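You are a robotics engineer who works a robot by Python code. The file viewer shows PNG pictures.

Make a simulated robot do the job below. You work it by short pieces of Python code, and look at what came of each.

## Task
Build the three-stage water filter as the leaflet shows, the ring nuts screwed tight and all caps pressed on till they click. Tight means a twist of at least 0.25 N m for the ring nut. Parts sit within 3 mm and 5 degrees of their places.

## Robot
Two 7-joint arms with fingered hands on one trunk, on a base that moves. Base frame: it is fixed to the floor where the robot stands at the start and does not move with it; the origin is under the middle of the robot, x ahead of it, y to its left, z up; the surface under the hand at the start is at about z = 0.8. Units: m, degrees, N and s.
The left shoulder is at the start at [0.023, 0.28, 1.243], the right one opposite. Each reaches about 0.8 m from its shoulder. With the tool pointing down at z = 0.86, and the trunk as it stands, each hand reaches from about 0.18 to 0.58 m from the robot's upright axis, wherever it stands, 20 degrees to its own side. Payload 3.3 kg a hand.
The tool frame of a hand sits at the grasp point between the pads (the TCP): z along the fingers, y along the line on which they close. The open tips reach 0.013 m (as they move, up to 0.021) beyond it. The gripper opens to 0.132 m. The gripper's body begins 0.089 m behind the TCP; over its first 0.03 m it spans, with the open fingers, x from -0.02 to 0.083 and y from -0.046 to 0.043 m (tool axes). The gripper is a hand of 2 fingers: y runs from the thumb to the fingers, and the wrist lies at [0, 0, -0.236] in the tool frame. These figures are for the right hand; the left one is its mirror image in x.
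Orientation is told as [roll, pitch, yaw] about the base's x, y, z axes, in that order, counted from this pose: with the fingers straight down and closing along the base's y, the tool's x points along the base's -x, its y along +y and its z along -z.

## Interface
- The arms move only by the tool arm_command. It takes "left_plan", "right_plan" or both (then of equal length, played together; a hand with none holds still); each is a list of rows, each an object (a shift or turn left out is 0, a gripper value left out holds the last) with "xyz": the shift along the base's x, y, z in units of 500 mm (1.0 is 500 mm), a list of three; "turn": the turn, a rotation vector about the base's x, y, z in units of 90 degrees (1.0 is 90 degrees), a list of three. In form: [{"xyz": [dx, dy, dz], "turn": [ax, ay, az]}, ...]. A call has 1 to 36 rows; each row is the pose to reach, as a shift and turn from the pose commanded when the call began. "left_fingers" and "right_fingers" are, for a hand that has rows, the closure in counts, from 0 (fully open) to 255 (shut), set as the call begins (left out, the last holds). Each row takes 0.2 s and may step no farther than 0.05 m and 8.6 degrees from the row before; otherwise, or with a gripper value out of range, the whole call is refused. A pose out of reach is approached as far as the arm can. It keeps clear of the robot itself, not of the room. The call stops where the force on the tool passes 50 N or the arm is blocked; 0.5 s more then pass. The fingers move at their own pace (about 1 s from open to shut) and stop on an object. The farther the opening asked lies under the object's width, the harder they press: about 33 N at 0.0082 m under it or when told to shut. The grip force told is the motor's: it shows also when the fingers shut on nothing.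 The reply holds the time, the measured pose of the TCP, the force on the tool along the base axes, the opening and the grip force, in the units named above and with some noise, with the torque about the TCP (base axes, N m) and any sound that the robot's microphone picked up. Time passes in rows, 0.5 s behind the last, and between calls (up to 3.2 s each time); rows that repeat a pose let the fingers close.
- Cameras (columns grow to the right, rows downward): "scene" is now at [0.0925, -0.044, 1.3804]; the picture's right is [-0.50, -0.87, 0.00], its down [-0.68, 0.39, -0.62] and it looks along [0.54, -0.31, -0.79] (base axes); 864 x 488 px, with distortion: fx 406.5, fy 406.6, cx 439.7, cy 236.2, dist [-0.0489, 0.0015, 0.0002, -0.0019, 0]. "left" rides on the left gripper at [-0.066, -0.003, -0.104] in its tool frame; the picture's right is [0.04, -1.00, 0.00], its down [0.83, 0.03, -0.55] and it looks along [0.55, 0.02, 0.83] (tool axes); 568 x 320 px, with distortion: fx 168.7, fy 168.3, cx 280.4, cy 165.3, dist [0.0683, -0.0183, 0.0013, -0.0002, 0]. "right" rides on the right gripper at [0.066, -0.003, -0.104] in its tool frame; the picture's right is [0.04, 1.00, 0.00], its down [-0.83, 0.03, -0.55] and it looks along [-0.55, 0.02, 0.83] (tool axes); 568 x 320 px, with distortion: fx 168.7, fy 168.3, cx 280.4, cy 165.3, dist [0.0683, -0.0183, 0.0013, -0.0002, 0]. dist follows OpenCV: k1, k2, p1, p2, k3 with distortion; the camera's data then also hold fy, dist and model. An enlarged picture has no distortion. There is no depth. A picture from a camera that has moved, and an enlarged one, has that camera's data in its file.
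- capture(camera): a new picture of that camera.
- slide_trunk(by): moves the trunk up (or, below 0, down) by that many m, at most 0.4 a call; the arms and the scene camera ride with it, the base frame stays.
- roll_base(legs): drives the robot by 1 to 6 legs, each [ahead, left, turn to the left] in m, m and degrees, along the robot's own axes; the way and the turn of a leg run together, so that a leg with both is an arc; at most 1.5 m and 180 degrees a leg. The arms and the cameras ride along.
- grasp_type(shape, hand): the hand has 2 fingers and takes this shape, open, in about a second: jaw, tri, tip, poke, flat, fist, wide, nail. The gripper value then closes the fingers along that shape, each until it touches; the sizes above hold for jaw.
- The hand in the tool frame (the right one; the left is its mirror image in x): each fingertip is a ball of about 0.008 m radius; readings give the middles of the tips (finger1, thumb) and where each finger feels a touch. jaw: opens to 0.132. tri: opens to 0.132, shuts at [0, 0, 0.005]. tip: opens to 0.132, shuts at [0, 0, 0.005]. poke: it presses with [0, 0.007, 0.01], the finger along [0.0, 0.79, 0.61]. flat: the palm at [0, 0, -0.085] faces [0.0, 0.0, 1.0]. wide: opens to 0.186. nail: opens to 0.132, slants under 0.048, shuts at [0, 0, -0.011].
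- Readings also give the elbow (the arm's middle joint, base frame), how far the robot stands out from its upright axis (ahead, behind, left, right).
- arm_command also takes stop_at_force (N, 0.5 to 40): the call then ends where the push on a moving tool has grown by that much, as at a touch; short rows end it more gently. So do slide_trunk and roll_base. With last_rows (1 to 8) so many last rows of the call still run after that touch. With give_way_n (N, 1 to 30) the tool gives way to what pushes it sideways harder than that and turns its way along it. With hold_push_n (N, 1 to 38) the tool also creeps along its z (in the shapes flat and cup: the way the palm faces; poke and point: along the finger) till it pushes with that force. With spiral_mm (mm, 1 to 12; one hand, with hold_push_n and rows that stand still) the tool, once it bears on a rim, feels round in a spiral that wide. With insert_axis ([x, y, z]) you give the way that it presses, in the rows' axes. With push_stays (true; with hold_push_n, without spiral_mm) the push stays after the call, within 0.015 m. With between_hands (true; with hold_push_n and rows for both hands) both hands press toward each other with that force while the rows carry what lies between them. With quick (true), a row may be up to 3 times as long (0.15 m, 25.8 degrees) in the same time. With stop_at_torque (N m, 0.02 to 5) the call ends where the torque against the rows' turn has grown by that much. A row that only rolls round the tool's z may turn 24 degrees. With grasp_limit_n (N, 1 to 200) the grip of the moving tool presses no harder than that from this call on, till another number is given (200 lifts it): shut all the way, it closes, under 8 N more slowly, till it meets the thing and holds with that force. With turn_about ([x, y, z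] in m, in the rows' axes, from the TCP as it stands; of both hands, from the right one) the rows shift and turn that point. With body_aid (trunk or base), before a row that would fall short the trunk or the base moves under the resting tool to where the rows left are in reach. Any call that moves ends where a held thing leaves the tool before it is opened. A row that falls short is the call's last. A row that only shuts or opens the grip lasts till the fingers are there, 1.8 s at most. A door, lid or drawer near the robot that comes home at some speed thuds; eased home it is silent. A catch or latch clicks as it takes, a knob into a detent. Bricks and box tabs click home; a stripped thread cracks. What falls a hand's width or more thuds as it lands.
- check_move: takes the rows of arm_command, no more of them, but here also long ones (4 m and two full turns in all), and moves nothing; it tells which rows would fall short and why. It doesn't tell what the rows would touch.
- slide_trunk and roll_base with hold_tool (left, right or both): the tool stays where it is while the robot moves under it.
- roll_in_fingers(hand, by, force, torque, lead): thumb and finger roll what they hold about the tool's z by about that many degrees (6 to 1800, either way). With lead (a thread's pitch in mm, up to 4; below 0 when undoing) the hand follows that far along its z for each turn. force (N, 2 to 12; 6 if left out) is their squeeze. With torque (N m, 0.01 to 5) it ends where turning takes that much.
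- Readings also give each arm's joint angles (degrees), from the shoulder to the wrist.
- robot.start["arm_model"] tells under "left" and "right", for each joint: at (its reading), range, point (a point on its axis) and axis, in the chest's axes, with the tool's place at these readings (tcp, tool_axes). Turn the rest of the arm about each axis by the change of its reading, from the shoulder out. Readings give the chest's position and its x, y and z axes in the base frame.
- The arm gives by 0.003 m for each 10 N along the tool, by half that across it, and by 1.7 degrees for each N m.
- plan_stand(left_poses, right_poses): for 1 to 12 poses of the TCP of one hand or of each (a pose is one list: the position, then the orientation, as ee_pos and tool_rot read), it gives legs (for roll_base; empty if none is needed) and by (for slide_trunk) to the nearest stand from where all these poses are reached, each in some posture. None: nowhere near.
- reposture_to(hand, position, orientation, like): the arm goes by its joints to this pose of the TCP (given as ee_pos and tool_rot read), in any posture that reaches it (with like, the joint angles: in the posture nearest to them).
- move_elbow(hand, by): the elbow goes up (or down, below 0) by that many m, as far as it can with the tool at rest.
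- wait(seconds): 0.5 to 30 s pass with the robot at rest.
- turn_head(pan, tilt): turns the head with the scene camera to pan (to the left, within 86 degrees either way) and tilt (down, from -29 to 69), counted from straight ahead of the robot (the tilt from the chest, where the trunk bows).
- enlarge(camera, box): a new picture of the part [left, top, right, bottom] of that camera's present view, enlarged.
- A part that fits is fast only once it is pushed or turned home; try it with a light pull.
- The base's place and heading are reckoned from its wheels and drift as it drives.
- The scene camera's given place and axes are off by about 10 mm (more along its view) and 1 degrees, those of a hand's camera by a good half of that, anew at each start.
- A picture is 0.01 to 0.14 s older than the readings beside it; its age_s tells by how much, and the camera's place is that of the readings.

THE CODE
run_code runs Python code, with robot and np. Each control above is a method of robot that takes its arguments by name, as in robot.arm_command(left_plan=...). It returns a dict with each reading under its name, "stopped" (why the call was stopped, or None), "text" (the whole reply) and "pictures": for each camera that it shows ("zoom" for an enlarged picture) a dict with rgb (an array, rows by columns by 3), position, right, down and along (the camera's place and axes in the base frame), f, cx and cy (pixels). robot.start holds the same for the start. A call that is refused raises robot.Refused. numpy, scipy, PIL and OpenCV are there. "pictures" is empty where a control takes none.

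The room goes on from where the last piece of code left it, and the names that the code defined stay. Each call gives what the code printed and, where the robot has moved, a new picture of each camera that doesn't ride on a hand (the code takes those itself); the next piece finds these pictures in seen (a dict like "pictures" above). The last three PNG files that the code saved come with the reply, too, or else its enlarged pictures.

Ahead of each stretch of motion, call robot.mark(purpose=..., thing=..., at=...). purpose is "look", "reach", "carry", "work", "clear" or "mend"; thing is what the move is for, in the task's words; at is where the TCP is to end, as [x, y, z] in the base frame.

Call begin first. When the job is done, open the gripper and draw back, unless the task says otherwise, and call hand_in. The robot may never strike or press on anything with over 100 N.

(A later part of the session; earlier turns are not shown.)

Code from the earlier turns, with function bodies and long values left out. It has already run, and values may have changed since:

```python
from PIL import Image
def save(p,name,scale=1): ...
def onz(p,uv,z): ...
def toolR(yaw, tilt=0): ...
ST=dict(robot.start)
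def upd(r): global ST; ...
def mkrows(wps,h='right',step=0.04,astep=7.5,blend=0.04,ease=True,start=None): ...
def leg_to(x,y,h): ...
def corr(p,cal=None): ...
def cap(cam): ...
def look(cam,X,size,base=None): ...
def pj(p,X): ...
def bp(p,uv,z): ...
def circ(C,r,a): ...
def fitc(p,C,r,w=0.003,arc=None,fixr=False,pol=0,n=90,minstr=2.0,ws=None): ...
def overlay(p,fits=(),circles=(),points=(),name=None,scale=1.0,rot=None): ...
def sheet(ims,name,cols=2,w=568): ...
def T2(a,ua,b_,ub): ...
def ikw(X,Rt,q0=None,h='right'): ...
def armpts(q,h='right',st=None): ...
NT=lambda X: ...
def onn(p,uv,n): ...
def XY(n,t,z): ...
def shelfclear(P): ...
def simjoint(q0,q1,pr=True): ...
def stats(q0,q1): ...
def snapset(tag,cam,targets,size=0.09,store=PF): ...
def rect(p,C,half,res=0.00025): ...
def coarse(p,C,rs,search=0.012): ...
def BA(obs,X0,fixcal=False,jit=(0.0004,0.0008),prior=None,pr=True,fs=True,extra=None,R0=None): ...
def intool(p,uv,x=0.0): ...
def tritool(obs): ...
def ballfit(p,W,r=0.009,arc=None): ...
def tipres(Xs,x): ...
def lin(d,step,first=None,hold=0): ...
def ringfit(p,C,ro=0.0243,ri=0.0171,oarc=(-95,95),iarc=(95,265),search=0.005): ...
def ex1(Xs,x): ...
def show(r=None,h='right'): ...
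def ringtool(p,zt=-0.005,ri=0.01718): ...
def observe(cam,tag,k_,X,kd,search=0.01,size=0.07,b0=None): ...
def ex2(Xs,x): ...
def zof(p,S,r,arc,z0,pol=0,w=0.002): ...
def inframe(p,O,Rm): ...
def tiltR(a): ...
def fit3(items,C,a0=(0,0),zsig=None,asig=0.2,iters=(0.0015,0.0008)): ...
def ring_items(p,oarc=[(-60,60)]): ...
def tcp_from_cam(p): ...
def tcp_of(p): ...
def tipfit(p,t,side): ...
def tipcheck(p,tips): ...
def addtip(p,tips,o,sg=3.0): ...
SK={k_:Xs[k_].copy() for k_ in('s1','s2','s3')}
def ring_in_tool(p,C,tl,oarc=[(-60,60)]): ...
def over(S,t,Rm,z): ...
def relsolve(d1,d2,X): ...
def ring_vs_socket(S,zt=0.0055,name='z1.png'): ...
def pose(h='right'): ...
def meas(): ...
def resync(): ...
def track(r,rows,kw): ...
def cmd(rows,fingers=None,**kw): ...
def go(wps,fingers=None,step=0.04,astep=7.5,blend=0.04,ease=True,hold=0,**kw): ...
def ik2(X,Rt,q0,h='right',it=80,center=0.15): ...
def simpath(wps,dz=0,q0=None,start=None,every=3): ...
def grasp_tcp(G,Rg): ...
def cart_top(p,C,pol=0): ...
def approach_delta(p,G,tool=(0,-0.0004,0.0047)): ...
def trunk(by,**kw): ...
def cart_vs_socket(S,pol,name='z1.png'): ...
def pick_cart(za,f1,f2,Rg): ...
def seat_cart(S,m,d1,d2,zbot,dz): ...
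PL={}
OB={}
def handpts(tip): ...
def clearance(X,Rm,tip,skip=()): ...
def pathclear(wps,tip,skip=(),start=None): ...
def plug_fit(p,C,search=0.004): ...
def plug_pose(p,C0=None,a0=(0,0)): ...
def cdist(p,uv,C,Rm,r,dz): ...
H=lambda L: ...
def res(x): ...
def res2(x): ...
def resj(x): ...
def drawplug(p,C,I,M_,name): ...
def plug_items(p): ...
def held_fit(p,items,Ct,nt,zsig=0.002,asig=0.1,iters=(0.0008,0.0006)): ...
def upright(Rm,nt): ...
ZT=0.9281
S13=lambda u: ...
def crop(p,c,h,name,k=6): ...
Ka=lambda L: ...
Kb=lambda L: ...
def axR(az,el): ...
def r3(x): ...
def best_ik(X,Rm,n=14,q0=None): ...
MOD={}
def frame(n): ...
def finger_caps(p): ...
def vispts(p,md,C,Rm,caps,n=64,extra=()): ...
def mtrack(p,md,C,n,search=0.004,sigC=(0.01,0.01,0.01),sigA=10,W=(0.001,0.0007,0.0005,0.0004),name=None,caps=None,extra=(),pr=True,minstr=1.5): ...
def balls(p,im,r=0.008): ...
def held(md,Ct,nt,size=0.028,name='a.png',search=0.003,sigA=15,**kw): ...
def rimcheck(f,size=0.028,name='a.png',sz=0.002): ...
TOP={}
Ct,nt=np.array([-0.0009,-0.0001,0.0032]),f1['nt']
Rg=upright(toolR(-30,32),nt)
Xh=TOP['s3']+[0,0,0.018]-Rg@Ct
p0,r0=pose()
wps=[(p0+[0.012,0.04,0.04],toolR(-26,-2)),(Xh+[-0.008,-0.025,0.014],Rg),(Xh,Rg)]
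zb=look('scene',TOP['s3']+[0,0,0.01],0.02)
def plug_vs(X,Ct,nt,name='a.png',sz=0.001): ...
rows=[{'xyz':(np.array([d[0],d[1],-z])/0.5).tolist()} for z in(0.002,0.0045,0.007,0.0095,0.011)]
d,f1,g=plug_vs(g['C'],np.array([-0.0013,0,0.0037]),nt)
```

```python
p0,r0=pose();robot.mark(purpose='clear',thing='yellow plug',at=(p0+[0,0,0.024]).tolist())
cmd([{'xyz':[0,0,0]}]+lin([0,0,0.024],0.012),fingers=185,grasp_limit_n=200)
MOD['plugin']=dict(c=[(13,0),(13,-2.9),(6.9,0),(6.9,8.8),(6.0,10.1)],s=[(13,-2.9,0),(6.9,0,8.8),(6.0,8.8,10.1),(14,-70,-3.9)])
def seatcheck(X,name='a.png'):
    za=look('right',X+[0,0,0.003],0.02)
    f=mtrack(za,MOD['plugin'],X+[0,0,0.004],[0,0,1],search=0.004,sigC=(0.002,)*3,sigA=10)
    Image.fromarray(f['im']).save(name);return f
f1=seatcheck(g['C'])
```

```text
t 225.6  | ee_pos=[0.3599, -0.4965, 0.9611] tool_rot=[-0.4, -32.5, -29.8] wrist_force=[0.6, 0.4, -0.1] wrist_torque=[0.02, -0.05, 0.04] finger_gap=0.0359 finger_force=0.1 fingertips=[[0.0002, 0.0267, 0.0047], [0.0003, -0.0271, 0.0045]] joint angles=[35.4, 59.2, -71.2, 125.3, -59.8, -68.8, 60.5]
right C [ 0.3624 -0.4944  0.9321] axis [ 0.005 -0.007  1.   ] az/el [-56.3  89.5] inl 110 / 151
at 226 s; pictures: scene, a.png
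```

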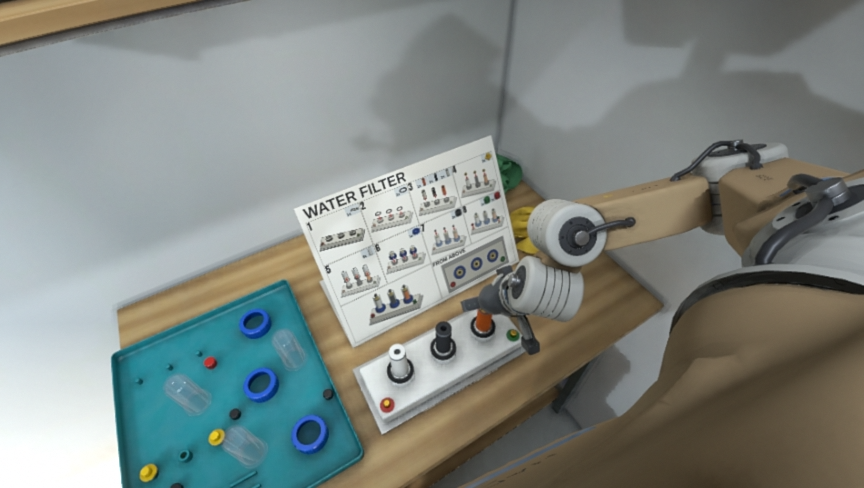

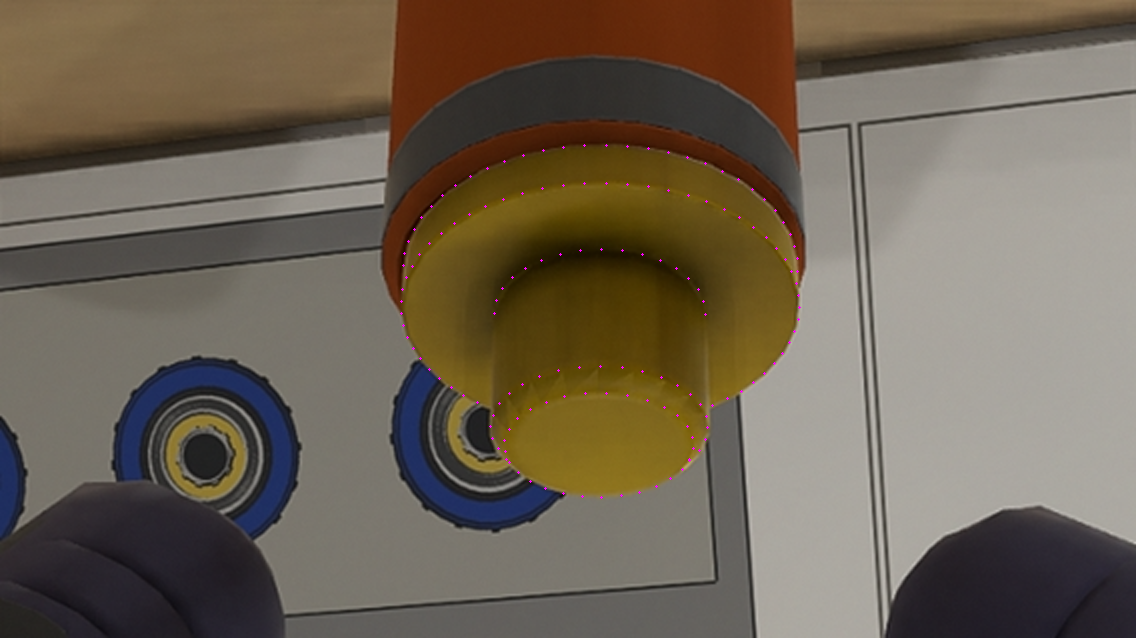

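```python
OB['s3'][2]=0.943;OB['p2']=[OB['p2'][0],0.0095,0.819]
BS=np.array([0.0799,0.2395,0])
for k in('p3','p1'):
    G=PL[k]-[0,0,0.00145]
    for yaw in(-30,-20,-10,0,10,20,30,45):
        o=[]
        for tl in(8,14,20):
            Rg=toolR(yaw,tl);X=grasp_tcp(G,Rg);q,e,ea,mg=ikw(X-BS,Rg,[45,30,-70,50,-40,-40,-20]);o.append((clearance(X,Rg,0.027,skip=(k,)),float(e),int(q[3])))
        print(k,yaw,o)
```

```text
p3 -30 [((-0.004, 'bnear'), 0.0, 39), ((-0.0104, 'bnear'), 0.0, 48), ((-0.0164, 'bnear'), 0.0, 55)]
p3 -20 [((0.0033, 'bnear'), 0.0, 40), ((-0.0049, 'bnear'), 0.0, 50), ((-0.0127, 'bnear'), 0.0, 58)]
p3 -10 [((0.0058, 'p2'), 0.0, 40), ((0.0005, 'bnear'), 0.0, 51), ((-0.0082, 'bnear'), 0.0, 60)]
p3 0 [((0.0024, 'kcap2'), 0.0, 40), ((0.0027, 'kcap2'), 0.0, 52), ((-0.0018, 'bnear'), 0.0, 61)]
p3 10 [((-0.0004, 'kcap2'), 0.0, 38), ((-0.0002, 'kcap2'), 0.0, 51), ((-0.0002, 'kcap2'), 0.0, 61)]
p3 20 [((-0.0015, 'kcap2'), 0.0, 36), ((-0.0015, 'kcap2'), 0.0, 50), ((-0.0016, 'kcap2'), 0.0, 60)]
p3 30 [((-0.0009, 'kcap2'), 0.0, 34), ((-0.0011, 'kcap2'), 0.0, 48), ((-0.0013, 'kcap2'), 0.0, 58)]
p3 45 [((0.0031, 'kcap2'), 0.0, 28), ((0.0027, 'kcap2'), 0.0, 43), ((-0.0006, 'bnear'), 0.0, 52)]
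p1 -30 [((0.0084, 'p2'), 0.0548, 6), ((0.0087, 'p2'), 0.0385, 18), ((0.009, 'p2'), 0.0684, 7)]
p1 -20 [((0.0066, 'p2'), 0.0423, 15), ((0.0066, 'p2'), 0.0184, 18), ((0.0066, 'p2'), 0.0314, 12)]
p1 -10 [((0.0067, 'p2'), 0.0353, 15), ((0.0064, 'p2'), 0.0119, 15), ((0.0061, 'p2'), 0.0, 26)]
p1 0 [((0.0086, 'p2'), 0.0257, 17), ((0.0079, 'p2'), 0.0149, 11), ((0.007, 'p2'), 0.0, 32)]
p1 10 [((0.0119, 'p2'), 0.0196, 18), ((0.0108, 'p2'), 0.0, 18), ((0.0096, 'p2'), 0.0, 34)]
p1 20 [((0.0165, 'p2'), 0.0145, 19), ((0.0151, 'p2'), 0.0, 20), ((0.0138, 'p2'), 0.0, 33)]
p1 30 [((0.0172, 'green'), 0.0175, 16), ((0.0155, 'green'), 0.0, 19), ((0.0138, 'green'), 0.0, 30)]
p1 45 [((0.0109, 'green'), 0.0154, 19), ((0.0099, 'green'), 0.0016, 11), ((0.0087, 'green'), 0.0, 26)]
at 226 s; pictures: none, as the robot has not moved
```

```python
G=PL['p3']-[0,0,0.00145];Rg=toolR(-10,8);Xg=grasp_tcp(G,Rg)
p0,r0=pose();Xw=Xg-BS;Xw[2]=0.955
robot.mark(purpose='reach',thing='second yellow plug',at=Xg.tolist())
go([(p0+[0.015,0.015,0.018],None),(Xw,Rg)],blend=0.02)
r=upd(robot.roll_base(legs=[[0.0340,0.2502,0]]));show(r);print(r['robot x, y, heading']);resync()
if r['stopped']: raise RuntimeError(r['text'])
for k in('s1','s2'):
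    X=np.r_[SK[k][:2],ZT+0.0005];zb=look('scene',X,0.02)
    try: f=mtrack(zb,MOD['cart'],X,[0,0,1],search=0.008,sigC=(0.01,0.01,0.0005),sigA=1,caps=[]);print(k,(f['C']-X)*1e3)
    except Exception as e: print(e)
za=look('right',PL['p3'],0.03);f1=mtrack(za,MOD['plugin'],PL['p3'],[0,0,1],search=0.008,sigC=(0.01,0.01,0.001),sigA=2,name='a.png');print((f1['C']-PL['p3'])*1e3)
```

```text
t 228.4  | ee_pos=[0.5016, -0.2872, 0.9543] tool_rot=[-0.2, -8.1, -10.1] wrist_force=[0.6, 0.4, -0.8] wrist_torque=[-0.02, 0.03, 0.01] finger_gap=0.036 finger_force=0.0 fingertips=[[0.0002, 0.0267, 0.0047], [0.0003, -0.0271, 0.0045]] joint angles=[75.8, 8.3, -101.2, 72.4, -69.1, -16.9, 62.3]
t 230.7  | ee_pos=[0.58, -0.0524, 0.9545] tool_rot=[-0.2, -8.1, -10.1] wrist_force=[0.5, 0.6, 0.1] wrist_torque=[-0.03, 0.01, -0.04] finger_gap=0.036 finger_force=0.1 fingertips=[[0.0002, 0.0267, 0.0047], [0.0003, -0.0271, 0.0045]] joint angles=[75.8, 8.2, -101.2, 72.2, -69.2, -16.8, 62.3]
[0.1825, 0.1486, -11.1]
scene C [ 0.4202 -0.3322  0.9286] axis [0.001 0.002 1.   ] az/el [54.  89.9] inl 171 / 186
s1 [1.4221 0.9326 0.0127]
scene C [ 0.391  -0.4149  0.9286] axis [ 0.    -0.005  1.   ] az/el [-84.6  89.7] inl 172 / 186
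s2 [ 1.1492  1.2521 -0.0035]
right C [ 0.5812 -0.0477  0.8212] axis [0.006 0.    1.   ] az/el [ 0.1 89.7] inl 129 / 171
[-1.771   0.393  -0.6478]
at 231 s; pictures: scene, a.png
```

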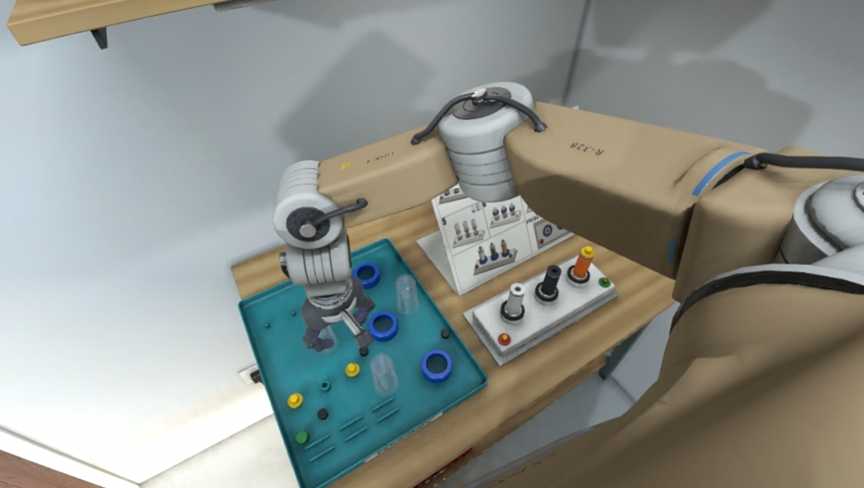

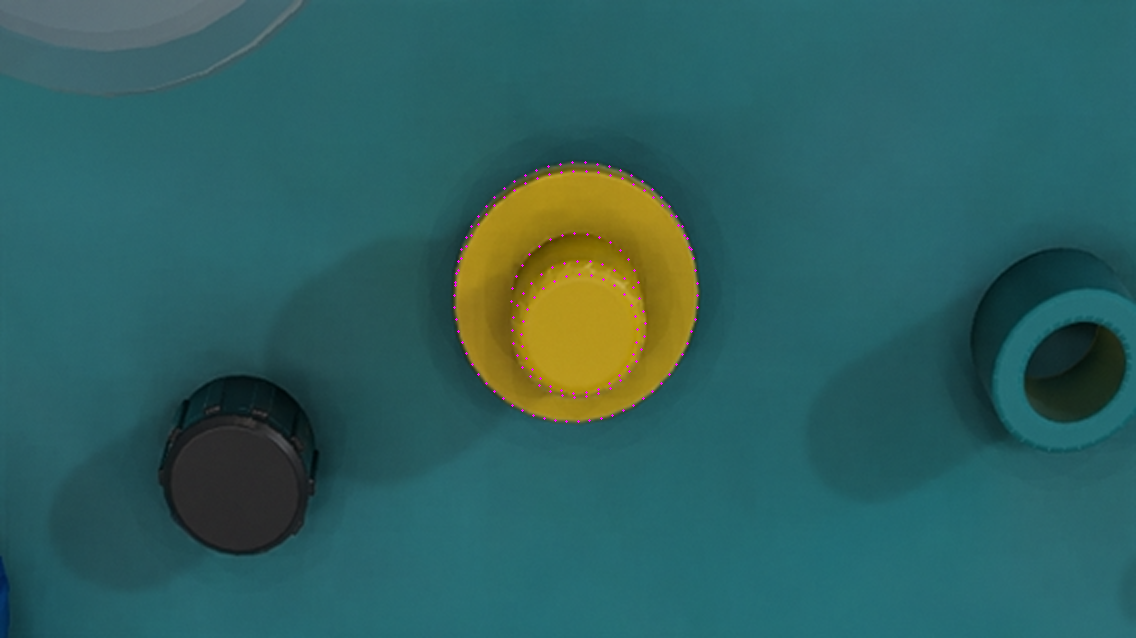

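```python
G=f1['C']+[0,0,0.0003]-[0,0,0.00145];Xg=grasp_tcp(G,Rg)
go([(Xg+[0,0,0.03],Rg),(Xg+[0,0,0.002],Rg)],step=0.03,blend=0.02)
f1=rimcheck(f1,sz=0.0015)
ph=cap('right');save(ph,'h.png',1.5)
```

```text
t 232.9  | ee_pos=[0.5804, -0.0476, 0.8269] tool_rot=[-0.2, -8.1, -10.1] wrist_force=[-0.1, 0.0, 0.7] wrist_torque=[-0.02, 0.03, 0.0] finger_gap=0.036 finger_force=0.0 fingertips=[[0.0002, 0.0267, 0.0047], [0.0003, -0.0271, 0.0045]] joint angles=[59.8, -4.7, -110.0, 36.6, -50.0, -11.1, 43.3]
right C [ 0.5814 -0.0473  0.8203] axis [0.001 0.001 1.   ] az/el [61.7 89.9] inl 123 / 157
d [-0.2  0.9 -2.2] axial -2.2 tool [0.4 0.6 5.8] [-0.141  0.002 -0.99 ]
at 233 s; pictures: scene, a.png, h.png
```

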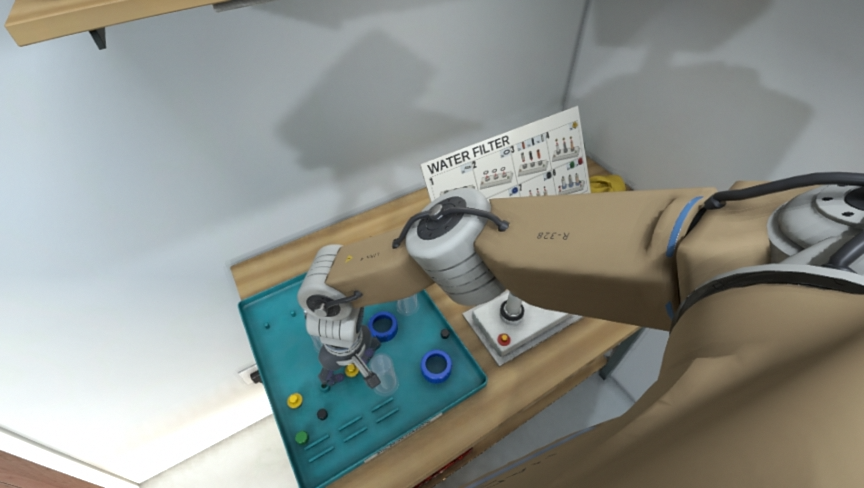

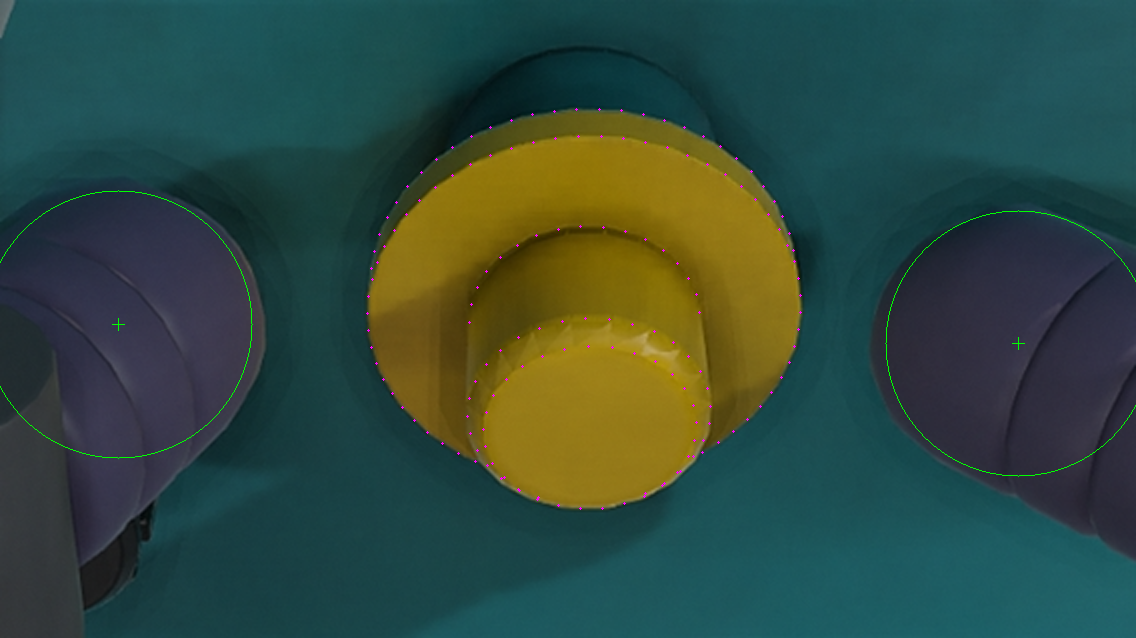

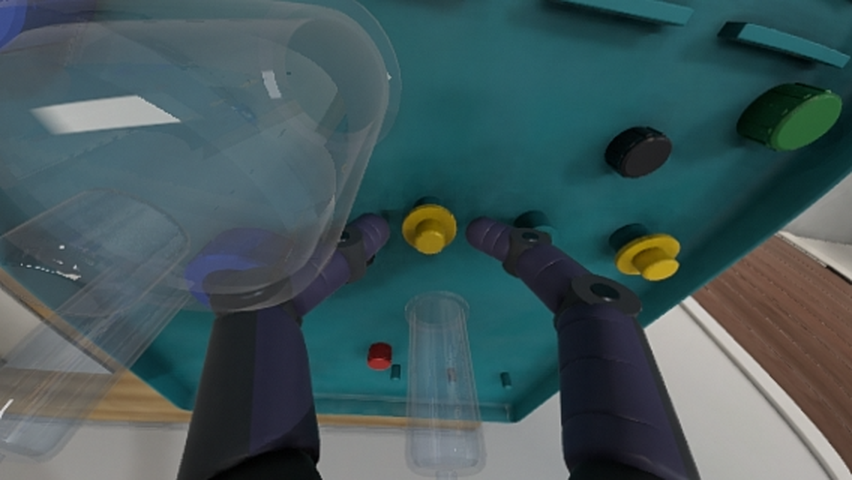

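```python
dd=f1['d']*0.9
cmd([{'xyz':(dd/0.5).tolist()}]*4,fingers=255,grasp_limit_n=7)
f1=rimcheck(f1,sz=0.0015)
if abs(f1['d'][2])<0.0018 and 0.019<ST['right_finger_gap']<0.024:
    robot.mark(purpose='carry',thing='yellow plug to the black cartridge',at=[0.391,-0.415,0.937])
    cmd(lin([0,0,0.025],0.008))
    f1=held(MOD['plug'],f1['Ct'],f1['nt'],name='b.png')
```

```text
t 234.2  | ee_pos=[0.5795, -0.0484, 0.8243] tool_rot=[-0.2, -8.1, -10.1] wrist_force=[0.0, -0.9, 0.0] mean force=[-0.05, 0.01, 0.22] wrist_torque=[0.01, 0.02, 0.0] finger_gap=0.0227 finger_force=6.7 fingertips=[[-0.0006, 0.0183, 0.0048], [-0.0002, -0.0194, 0.0036]] touch=[[-0.0004, 0.0128, 0.005], [-0.0004, -0.0133, 0.0034]] joint angles=[59.5, -5.0, -110.1, 36.0, -49.8, -11.0, 43.1]
right C [ 0.5801 -0.0474  0.8213] axis [-0.002 -0.001  1.   ] az/el [-159.5   89.9] inl 94 / 128
d [ 0.6 -0.2  0.5] axial 0.5 tool [-0.8 -0.4  3.3] [-0.138 -0.001 -0.99 ]
t 235.3  | ee_pos=[0.5814, -0.0494, 0.851] tool_rot=[-0.2, -8.1, -10.1] wrist_force=[0.1, -0.2, -0.4] wrist_torque=[0.0, -0.01, -0.01] finger_gap=0.0227 finger_force=7.0 fingertips=[[-0.0004, 0.0194, 0.0053], [-0.0002, -0.0194, 0.0036]] touch=[[0.0001, 0.0127, 0.0048], [0.0001, -0.0134, 0.0043]] joint angles=[63.1, -0.8, -107.3, 46.8, -53.9, -15.1, 47.3]
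right C [ 0.5812 -0.0469  0.8478] axis [-0.006  0.008  1.   ] az/el [124.9  89.4] inl 99 / 130
in tool [-0.9  0.1  3.3] [-0.136  0.005 -0.991]
at 235 s; pictures: scene, a.png, b.png
```

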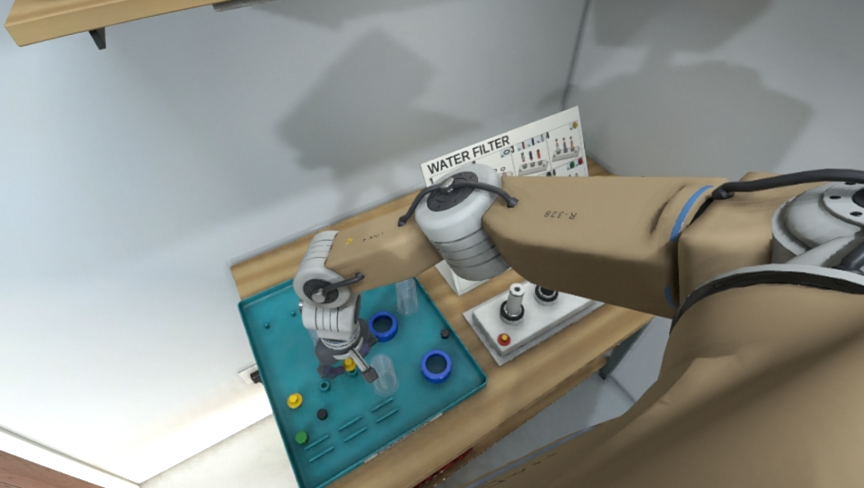

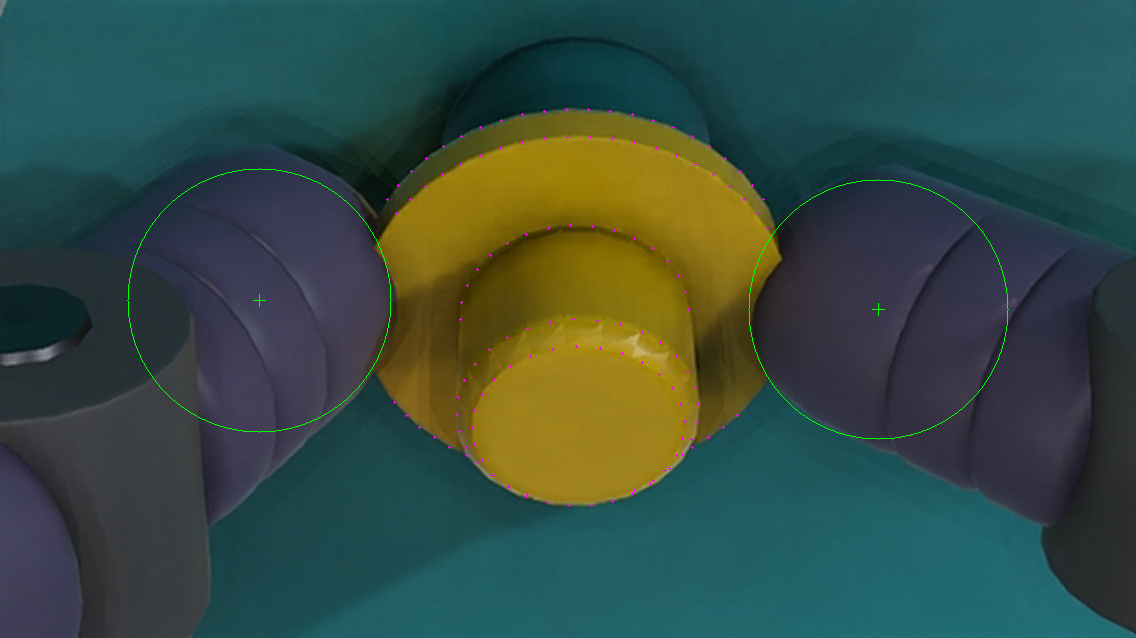

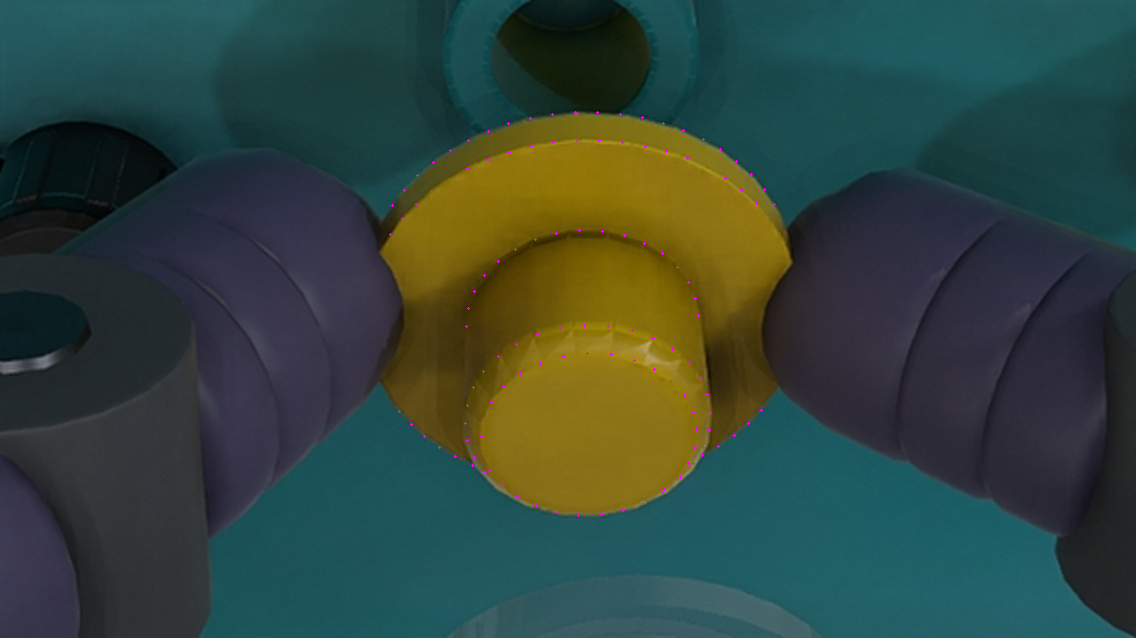

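```python
Ct,nt=f1['Ct'],f1['nt'];ZT=0.9288
TOP={k:np.r_[SK[k][:2]+[0.0008,0.0008],ZT] for k in SK}
Rg=upright(toolR(-28,8),nt);Xh=TOP['s2']+[0,0,0.021]-Rg@Ct
p0,r0=pose()
wps=[(np.r_[p0[:2],0.955],None),(Xh+[0.025,0.045,0.022],Rg),(Xh,Rg)]
print(pathclear(wps,0.02,skip=('p3',)))
go(wps,step=0.035,blend=0.035)
d,f1,g=plug_vs(TOP['s2'],Ct,nt)
```

```text
(0.0106, 's2')
t 239.5  | ee_pos=[0.391, -0.4143, 0.9526] tool_rot=[0.5, -7.7, -27.9] wrist_force=[0.2, 0.4, -0.3] wrist_torque=[0.0, 0.0, -0.02] finger_gap=0.0227 finger_force=7.2 fingertips=[[-0.0004, 0.0194, 0.0053], [-0.0002, -0.0194, 0.0036]] touch=[[-0.0003, 0.0137, 0.0051], [-0.0004, -0.0132, 0.0043]] joint angles=[68.3, 76.4, -98.8, 97.0, -54.0, -12.7, 34.4]
right C [ 0.3912 -0.4148  0.9506] axis [ 0.017 -0.012  1.   ] az/el [-36.5  88.8] inl 99 / 130
right C [ 0.3897 -0.4159  0.9293] axis [ 0.005 -0.003  1.   ] az/el [-33.1  89.7] inl 85 / 114
tip to hole mm [-1.3 -1.2 -8.3] plug in tool [-0.7  0.1  3. ]
at 240 s; pictures: scene, a.png
```

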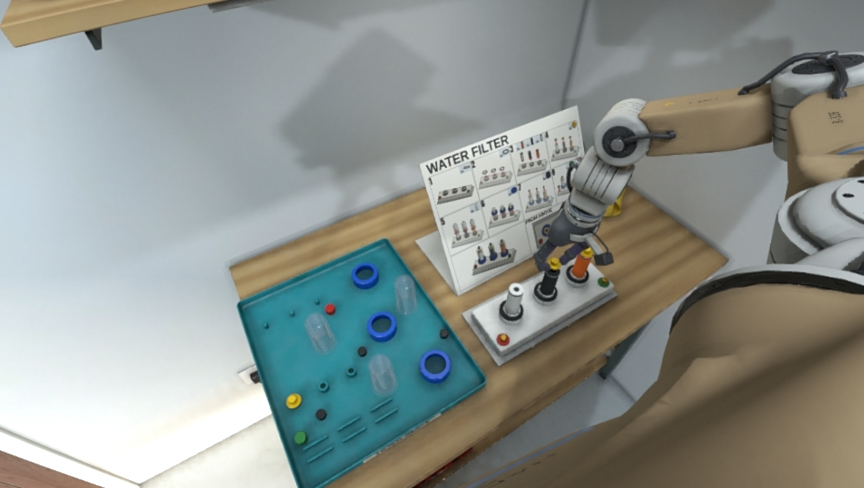

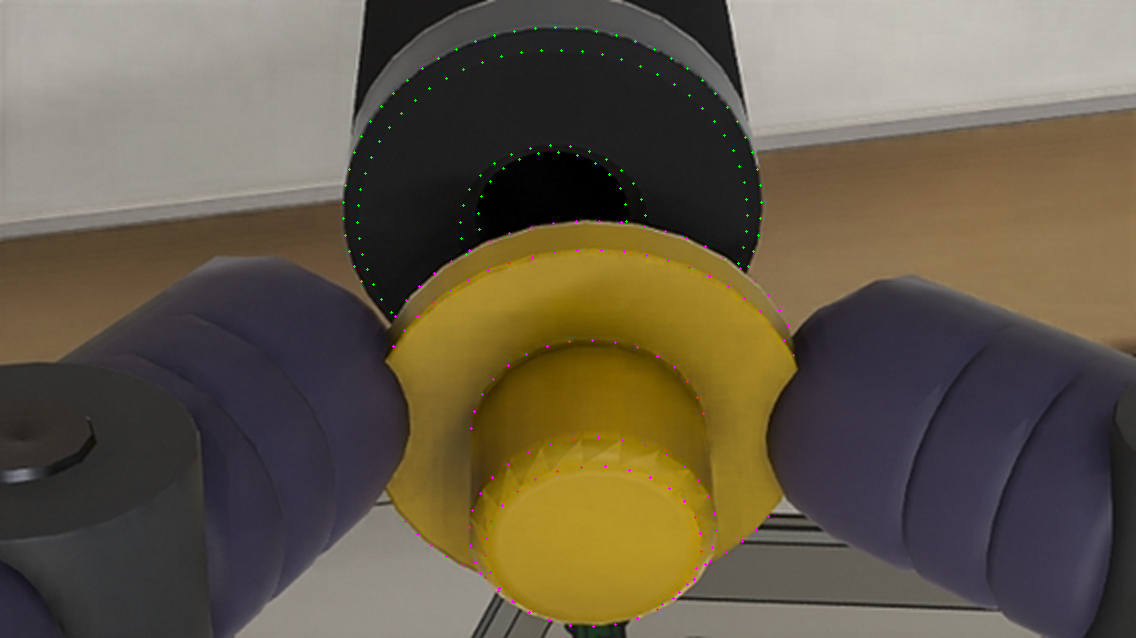

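```python
def plug_in(d):
    h=-d[2];zs=[h*0.45,h-0.001,h+0.0015,h+0.004,h+0.0062,h+0.0078]
    rows=[{'xyz':(np.array([d[0],d[1],-z])/0.5).tolist()} for z in zs]
    return cmd(rows,stop_at_force=4)
plug_in(d)
d,f1,g=plug_vs(g['C'],Ct,nt)
```

```text
t 241.0  | ee_pos=[0.3875, -0.4153, 0.9378] tool_rot=[0.5, -7.7, -27.9] wrist_force=[0.0, 0.7, 0.5] wrist_torque=[0.0, 0.05, 0.05] finger_gap=0.0227 finger_force=6.7 fingertips=[[-0.0004, 0.0194, 0.0053], [-0.0002, -0.0194, 0.0036]] touch=[[-0.0003, 0.0138, 0.0049], [-0.0005, -0.0133, 0.004]] joint angles=[67.8, 75.0, -102.5, 94.6, -49.6, -12.2, 33.4]
right C [ 0.3892 -0.416   0.9355] axis [ 0.006 -0.011  1.   ] az/el [-61.   89.3] inl 107 / 130
right C [ 0.39   -0.4158  0.9297] axis [ 0.002 -0.001  1.   ] az/el [-34.   89.9] inl 35 / 46
tip to hole mm [ 0.9 -0.   7.2] plug in tool [-0.8  0.1  3.2]
at 241 s; pictures: scene, a.png
```

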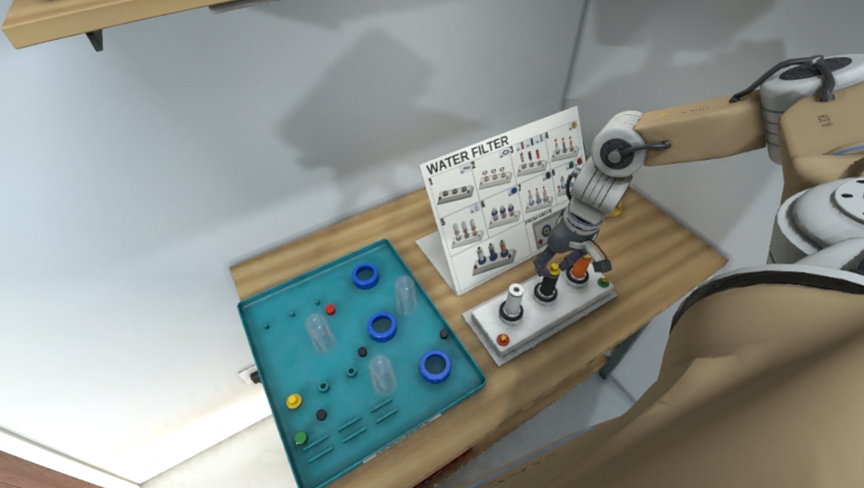

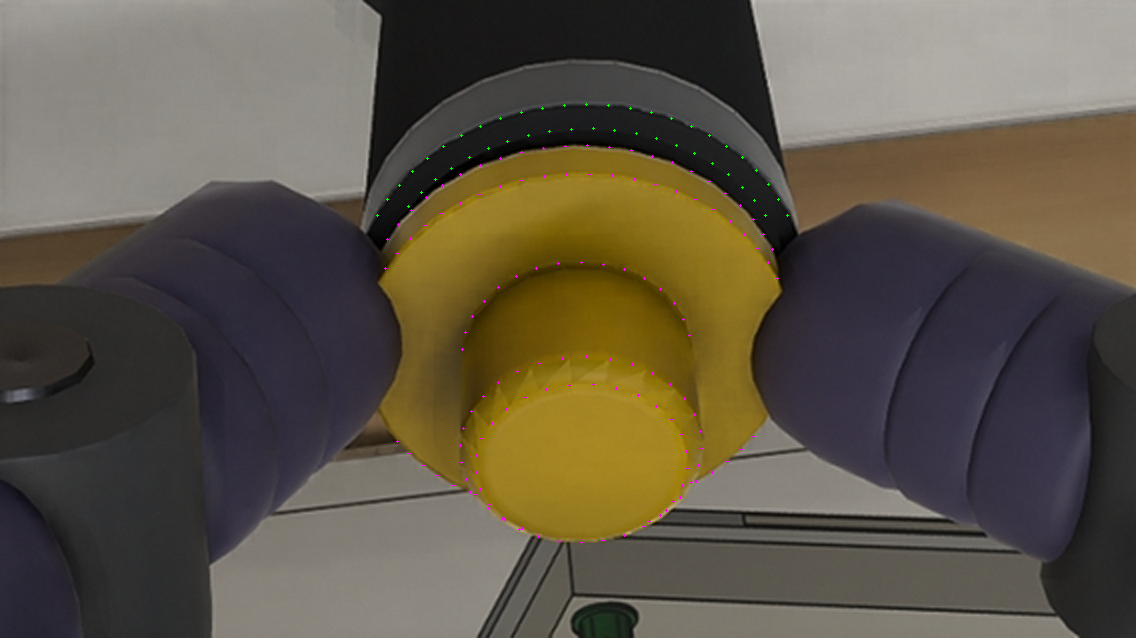

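```python
OB['s2'][2]=0.943;OB['p3']=[OB['p3'][0],0.0095,0.819]
p0,r0=pose();robot.mark(purpose='clear',thing='yellow plug',at=(p0+[0,0,0.03]).tolist())
cmd([{'xyz':[0,0,0]}]+lin([0,0,0.024],0.012),fingers=183,grasp_limit_n=200)
fs=seatcheck(g['C'],'b.png')
C1=PL['p1']+[-0.0015,0.0005,-0.0008];Rg=toolR(12,20);Xg=grasp_tcp(C1-[0,0,0.00145],Rg)
p0,r0=pose()
wps=[(p0+[0.015,0.03,0.012],None),(np.r_[Xg[:2]+[-0.035,-0.05],0.945],Rg),(Xg+[0,0,0.035],Rg),(Xg+[0,0,0.003],Rg)]
print(pathclear(wps,0.027,skip=('p1','s2')))
robot.mark(purpose='reach',thing='third yellow plug',at=Xg.tolist())
go(wps,step=0.04,blend=0.03)
f1=rimcheck(dict(C=C1,n=np.array([0,0,1.])),sz=0.0015)
```

```text
t 242.6  | ee_pos=[0.3885, -0.4161, 0.9624] tool_rot=[0.5, -7.8, -27.9] wrist_force=[-0.4, 0.6, 0.2] wrist_torque=[-0.04, 0.01, -0.01] finger_gap=0.037 finger_force=0.0 fingertips=[[-0.0005, 0.0257, 0.0053], [0.0004, -0.0267, 0.0041]] joint angles=[70.8, 77.4, -100.5, 98.0, -54.6, -12.2, 34.7]
right C [ 0.3884 -0.4161  0.9329] axis [ 0.034 -0.014  0.999] az/el [-21.9  87.9] inl 130 / 163
(0.0113, 'p2')
Traceback (most recent call last):
  File "code134", line 10, in <module>
    go(wps,step=0.04,blend=0.03)
    ~~^^^^^^^^^^^^^^^^^^^^^^^^^^
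  File "code76", line 25, in go
    if not t.startswith('every row'): raise RuntimeError(t)
                                      ^^^^^^^^^^^^^^^^^^^^^
RuntimeError: right hand would fall short: row 16, 17 (row 16: the arm would meet the robot's body; short by 0.006 m and 0.0 degrees; the last pose is in reach with the trunk moved by -0.05 m; with body_aid the robot looks for a place from which the rows are in reach)
right fingertips at the last pose, as now bent (base frame): [[0.61, 0.084, 0.822], [0.621, 0.032, 0.822]]
at 243 s; pictures: scene, b.png
```

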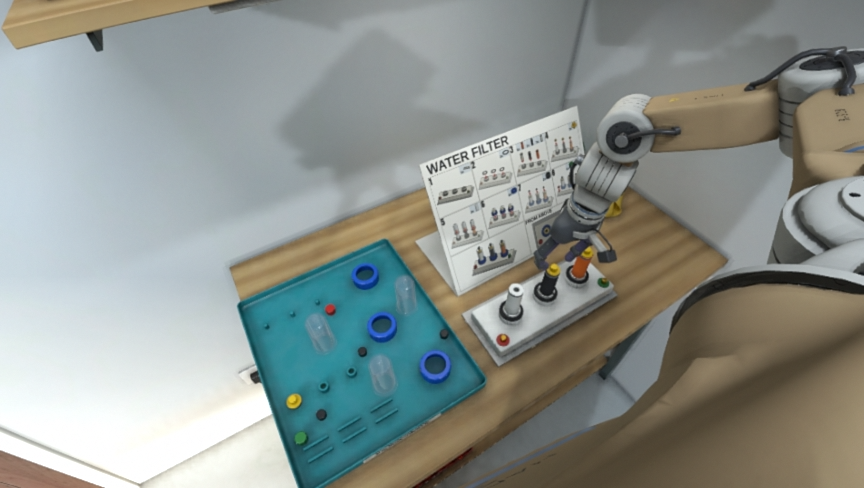

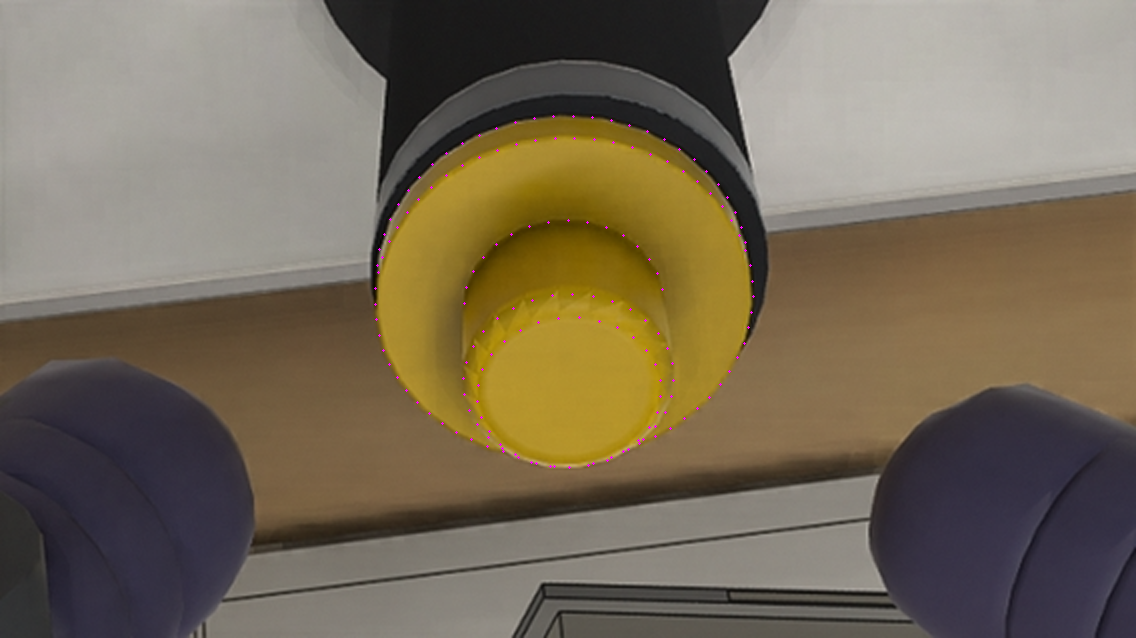

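```python
def chk(wps,**kw):
    t=robot.check_move(right_plan=mkrows(wps,**kw))['text'];return t.split('\n')[0][:170]
for yaw,tl in[(12,24),(20,24),(12,28),(20,28),(25,32),(12,32)]:
    Rg=toolR(yaw,tl);Xg=grasp_tcp(C1-[0,0,0.00145],Rg)
    wps=[(p0+[0.015,0.03,0.012],None),(np.r_[Xg[:2]+[-0.035,-0.05],0.945],Rg),(Xg+[0,0,0.035],Rg),(Xg+[0,0,-0.002],Rg)]
    print(yaw,tl,pathclear(wps,0.027,skip=('p1','s2')),chk(wps))
```

```text
12 24 (0.007, 'p2') every row is in reach
20 24 (0.01, 'p2') every row is in reach
12 28 (0.0059, 'p2') every row is in reach
20 28 (0.0088, 'p2') every row is in reach
25 32 (0.0098, 'green') every row is in reach
12 32 (0.0048, 'p2') every row is in reach
at 243 s; pictures: scene
```

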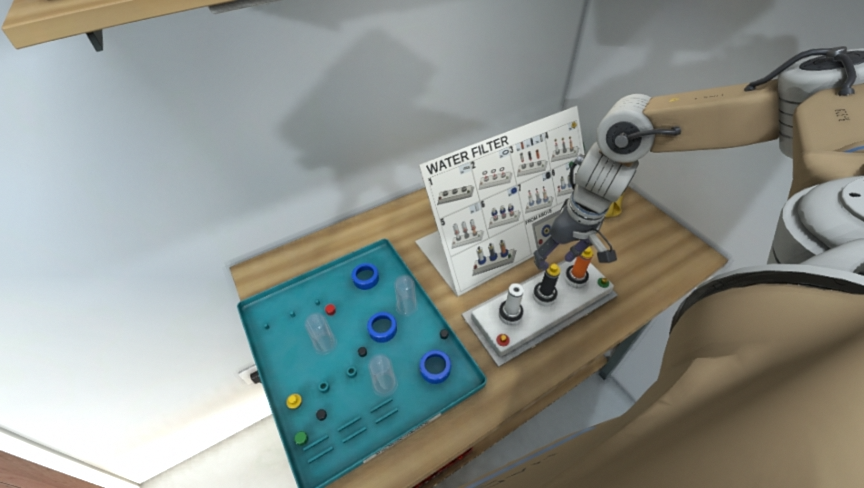

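```python
ps=cap('scene');pc=corr(ps)
wl=[NT(onz(pc,uv,0.823))[0] for uv in[(257,362),(270,400),(283,440)]];print(wl,NT(C1))
Rg=toolR(18,25);Xg=grasp_tcp(C1-[0,0,0.00145],Rg)
Hh=handpts(0.027);W=Hh[:,:3]@Rg.T+Xg;low=W[:,2]-Hh[:,3]<0.826;tmax=(NT(W[low])[:,1]+Hh[low,3]).max();print(tmax)
if tmax<wl[1][1]-0.005:
    wps=[(p0+[0.015,0.03,0.012],None),(np.r_[Xg[:2]+[-0.035,-0.05],0.945],Rg),(Xg+[0,0,0.035],Rg),(Xg+[0,0,0.003],Rg)]
    robot.mark(purpose='reach',thing='third yellow plug',at=Xg.tolist())
    go(wps,step=0.04,blend=0.03)
    f1=rimcheck(dict(C=C1,n=np.array([0,0,1.])),sz=0.0015)
```

```text
[array([0.6756, 0.2811, 0.823 ]), array([0.5906, 0.2803, 0.823 ]), array([0.512, 0.281, 0.823])] [[0.5687 0.2428 0.821 ]]
0.2858284696964146
at 243 s; pictures: none, as the robot has not moved
```

```python
zb=look('scene',C1,0.05);save(zb,'b.png',1.3)
def wallclear(X,Rm,tip,tw=0.2775,sg=1,zt=0.8235):
    Hh=handpts(tip);W=Hh[:,:3]@Rm.T+X;dh=sg*(tw-NT(W)[:,1]);dv=W[:,2]-zt
    d=np.where((dh>0)&(dv>0),np.hypot(dh,dv),np.maximum(dh,dv))-Hh[:,3];return round(float(d.min()),4)
for yaw,tl in[(18,25),(25,25),(30,25),(35,25),(40,25),(45,25),(50,25)]:
    Rg=toolR(yaw,tl);Xg=grasp_tcp(C1-[0,0,0.00145],Rg)
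    wps=[(p0+[0.015,0.03,0.012],None),(np.r_[Xg[:2]+[-0.035,-0.05],0.945],Rg),(Xg+[0,0,0.035],Rg),(Xg+[0,0,-0.002],Rg)]
    print(yaw,tl,clearance(Xg,Rg,0.026,skip=('p1',)),wallclear(Xg,Rg,0.026),chk(wps))
```

```text
18 25 (0.0105, 'p2') -0.0005 every row is in reach
25 25 (0.0134, 'green') 0.0021 every row is in reach
30 25 (0.011, 'green') 0.0043 every row is in reach
35 25 (0.009, 'green') 0.0067 every row is in reach
40 25 (0.0075, 'green') 0.0094 every row is in reach
45 25 (0.0066, 'green') 0.0121 every row is in reach
50 25 (0.0061, 'green') 0.0149 every row is in reach
at 243 s; pictures: scene, b.png
```

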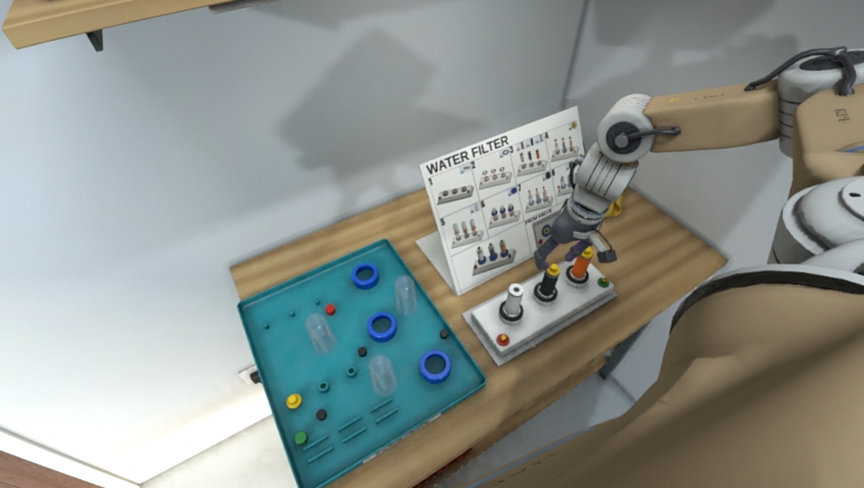

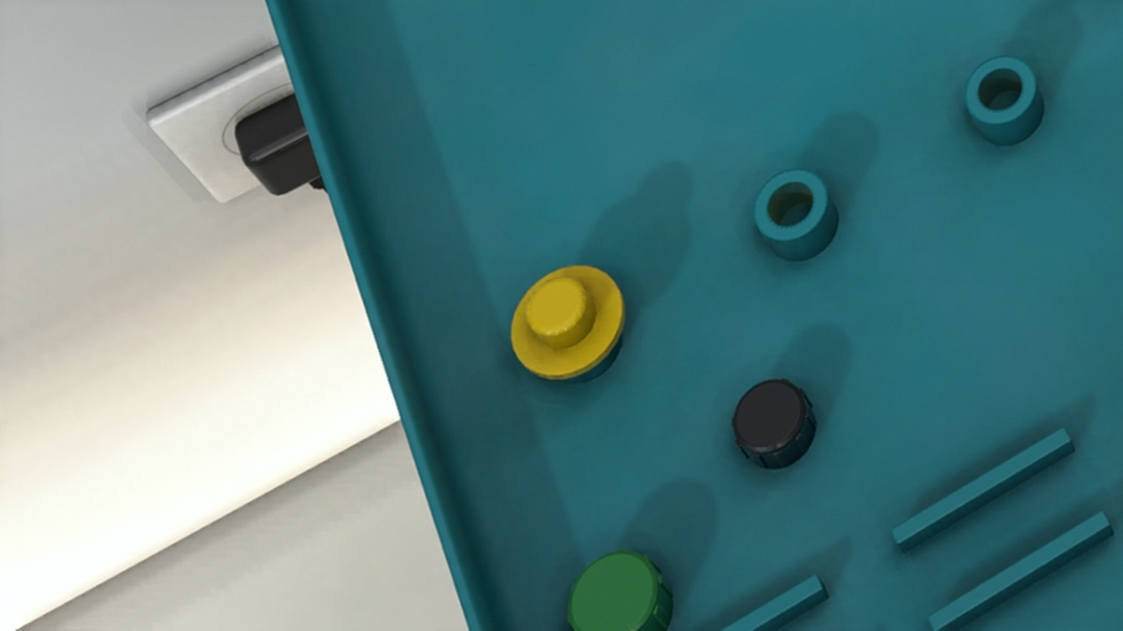

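```python
Rg=toolR(37,25);Xg=grasp_tcp(C1-[0,0,0.00145],Rg)
wps=[(p0+[0.015,0.03,0.012],None),(np.r_[Xg[:2]+[-0.035,-0.05],0.955],Rg),(Xg+[0,0,0.035],Rg),(Xg+[0,0,0.003],Rg)]
print(pathclear(wps[:3],0.027,skip=('p1','s2')))
robot.mark(purpose='reach',thing='third yellow plug',at=Xg.tolist())
go(wps,step=0.04,blend=0.03)
f1=rimcheck(dict(C=C1,n=np.array([0,0,1.])),sz=0.0015)
```

```text
(0.0259, 's1')
t 246.6  | ee_pos=[0.6162, 0.0595, 0.8269] tool_rot=[0.0, -25.2, 36.8] wrist_force=[-0.6, 1.1, -0.3] wrist_torque=[0.01, -0.01, 0.02] finger_gap=0.0375 finger_force=0.0 fingertips=[[-0.0005, 0.0257, 0.0053], [0.0004, -0.0267, 0.0041]] joint angles=[54.6, -6.5, -109.4, 37.5, -27.8, -9.1, -5.6]
right C [0.6153 0.0601 0.8202] axis [-0.    -0.005  1.   ] az/el [-90.1  89.7] inl 118 / 153
d [-3.4 -1.6 -2.2] axial -2.2 tool [3.6 0.4 4.2] [-0.422 -0.002 -0.906]
at 247 s; pictures: scene, a.png
```

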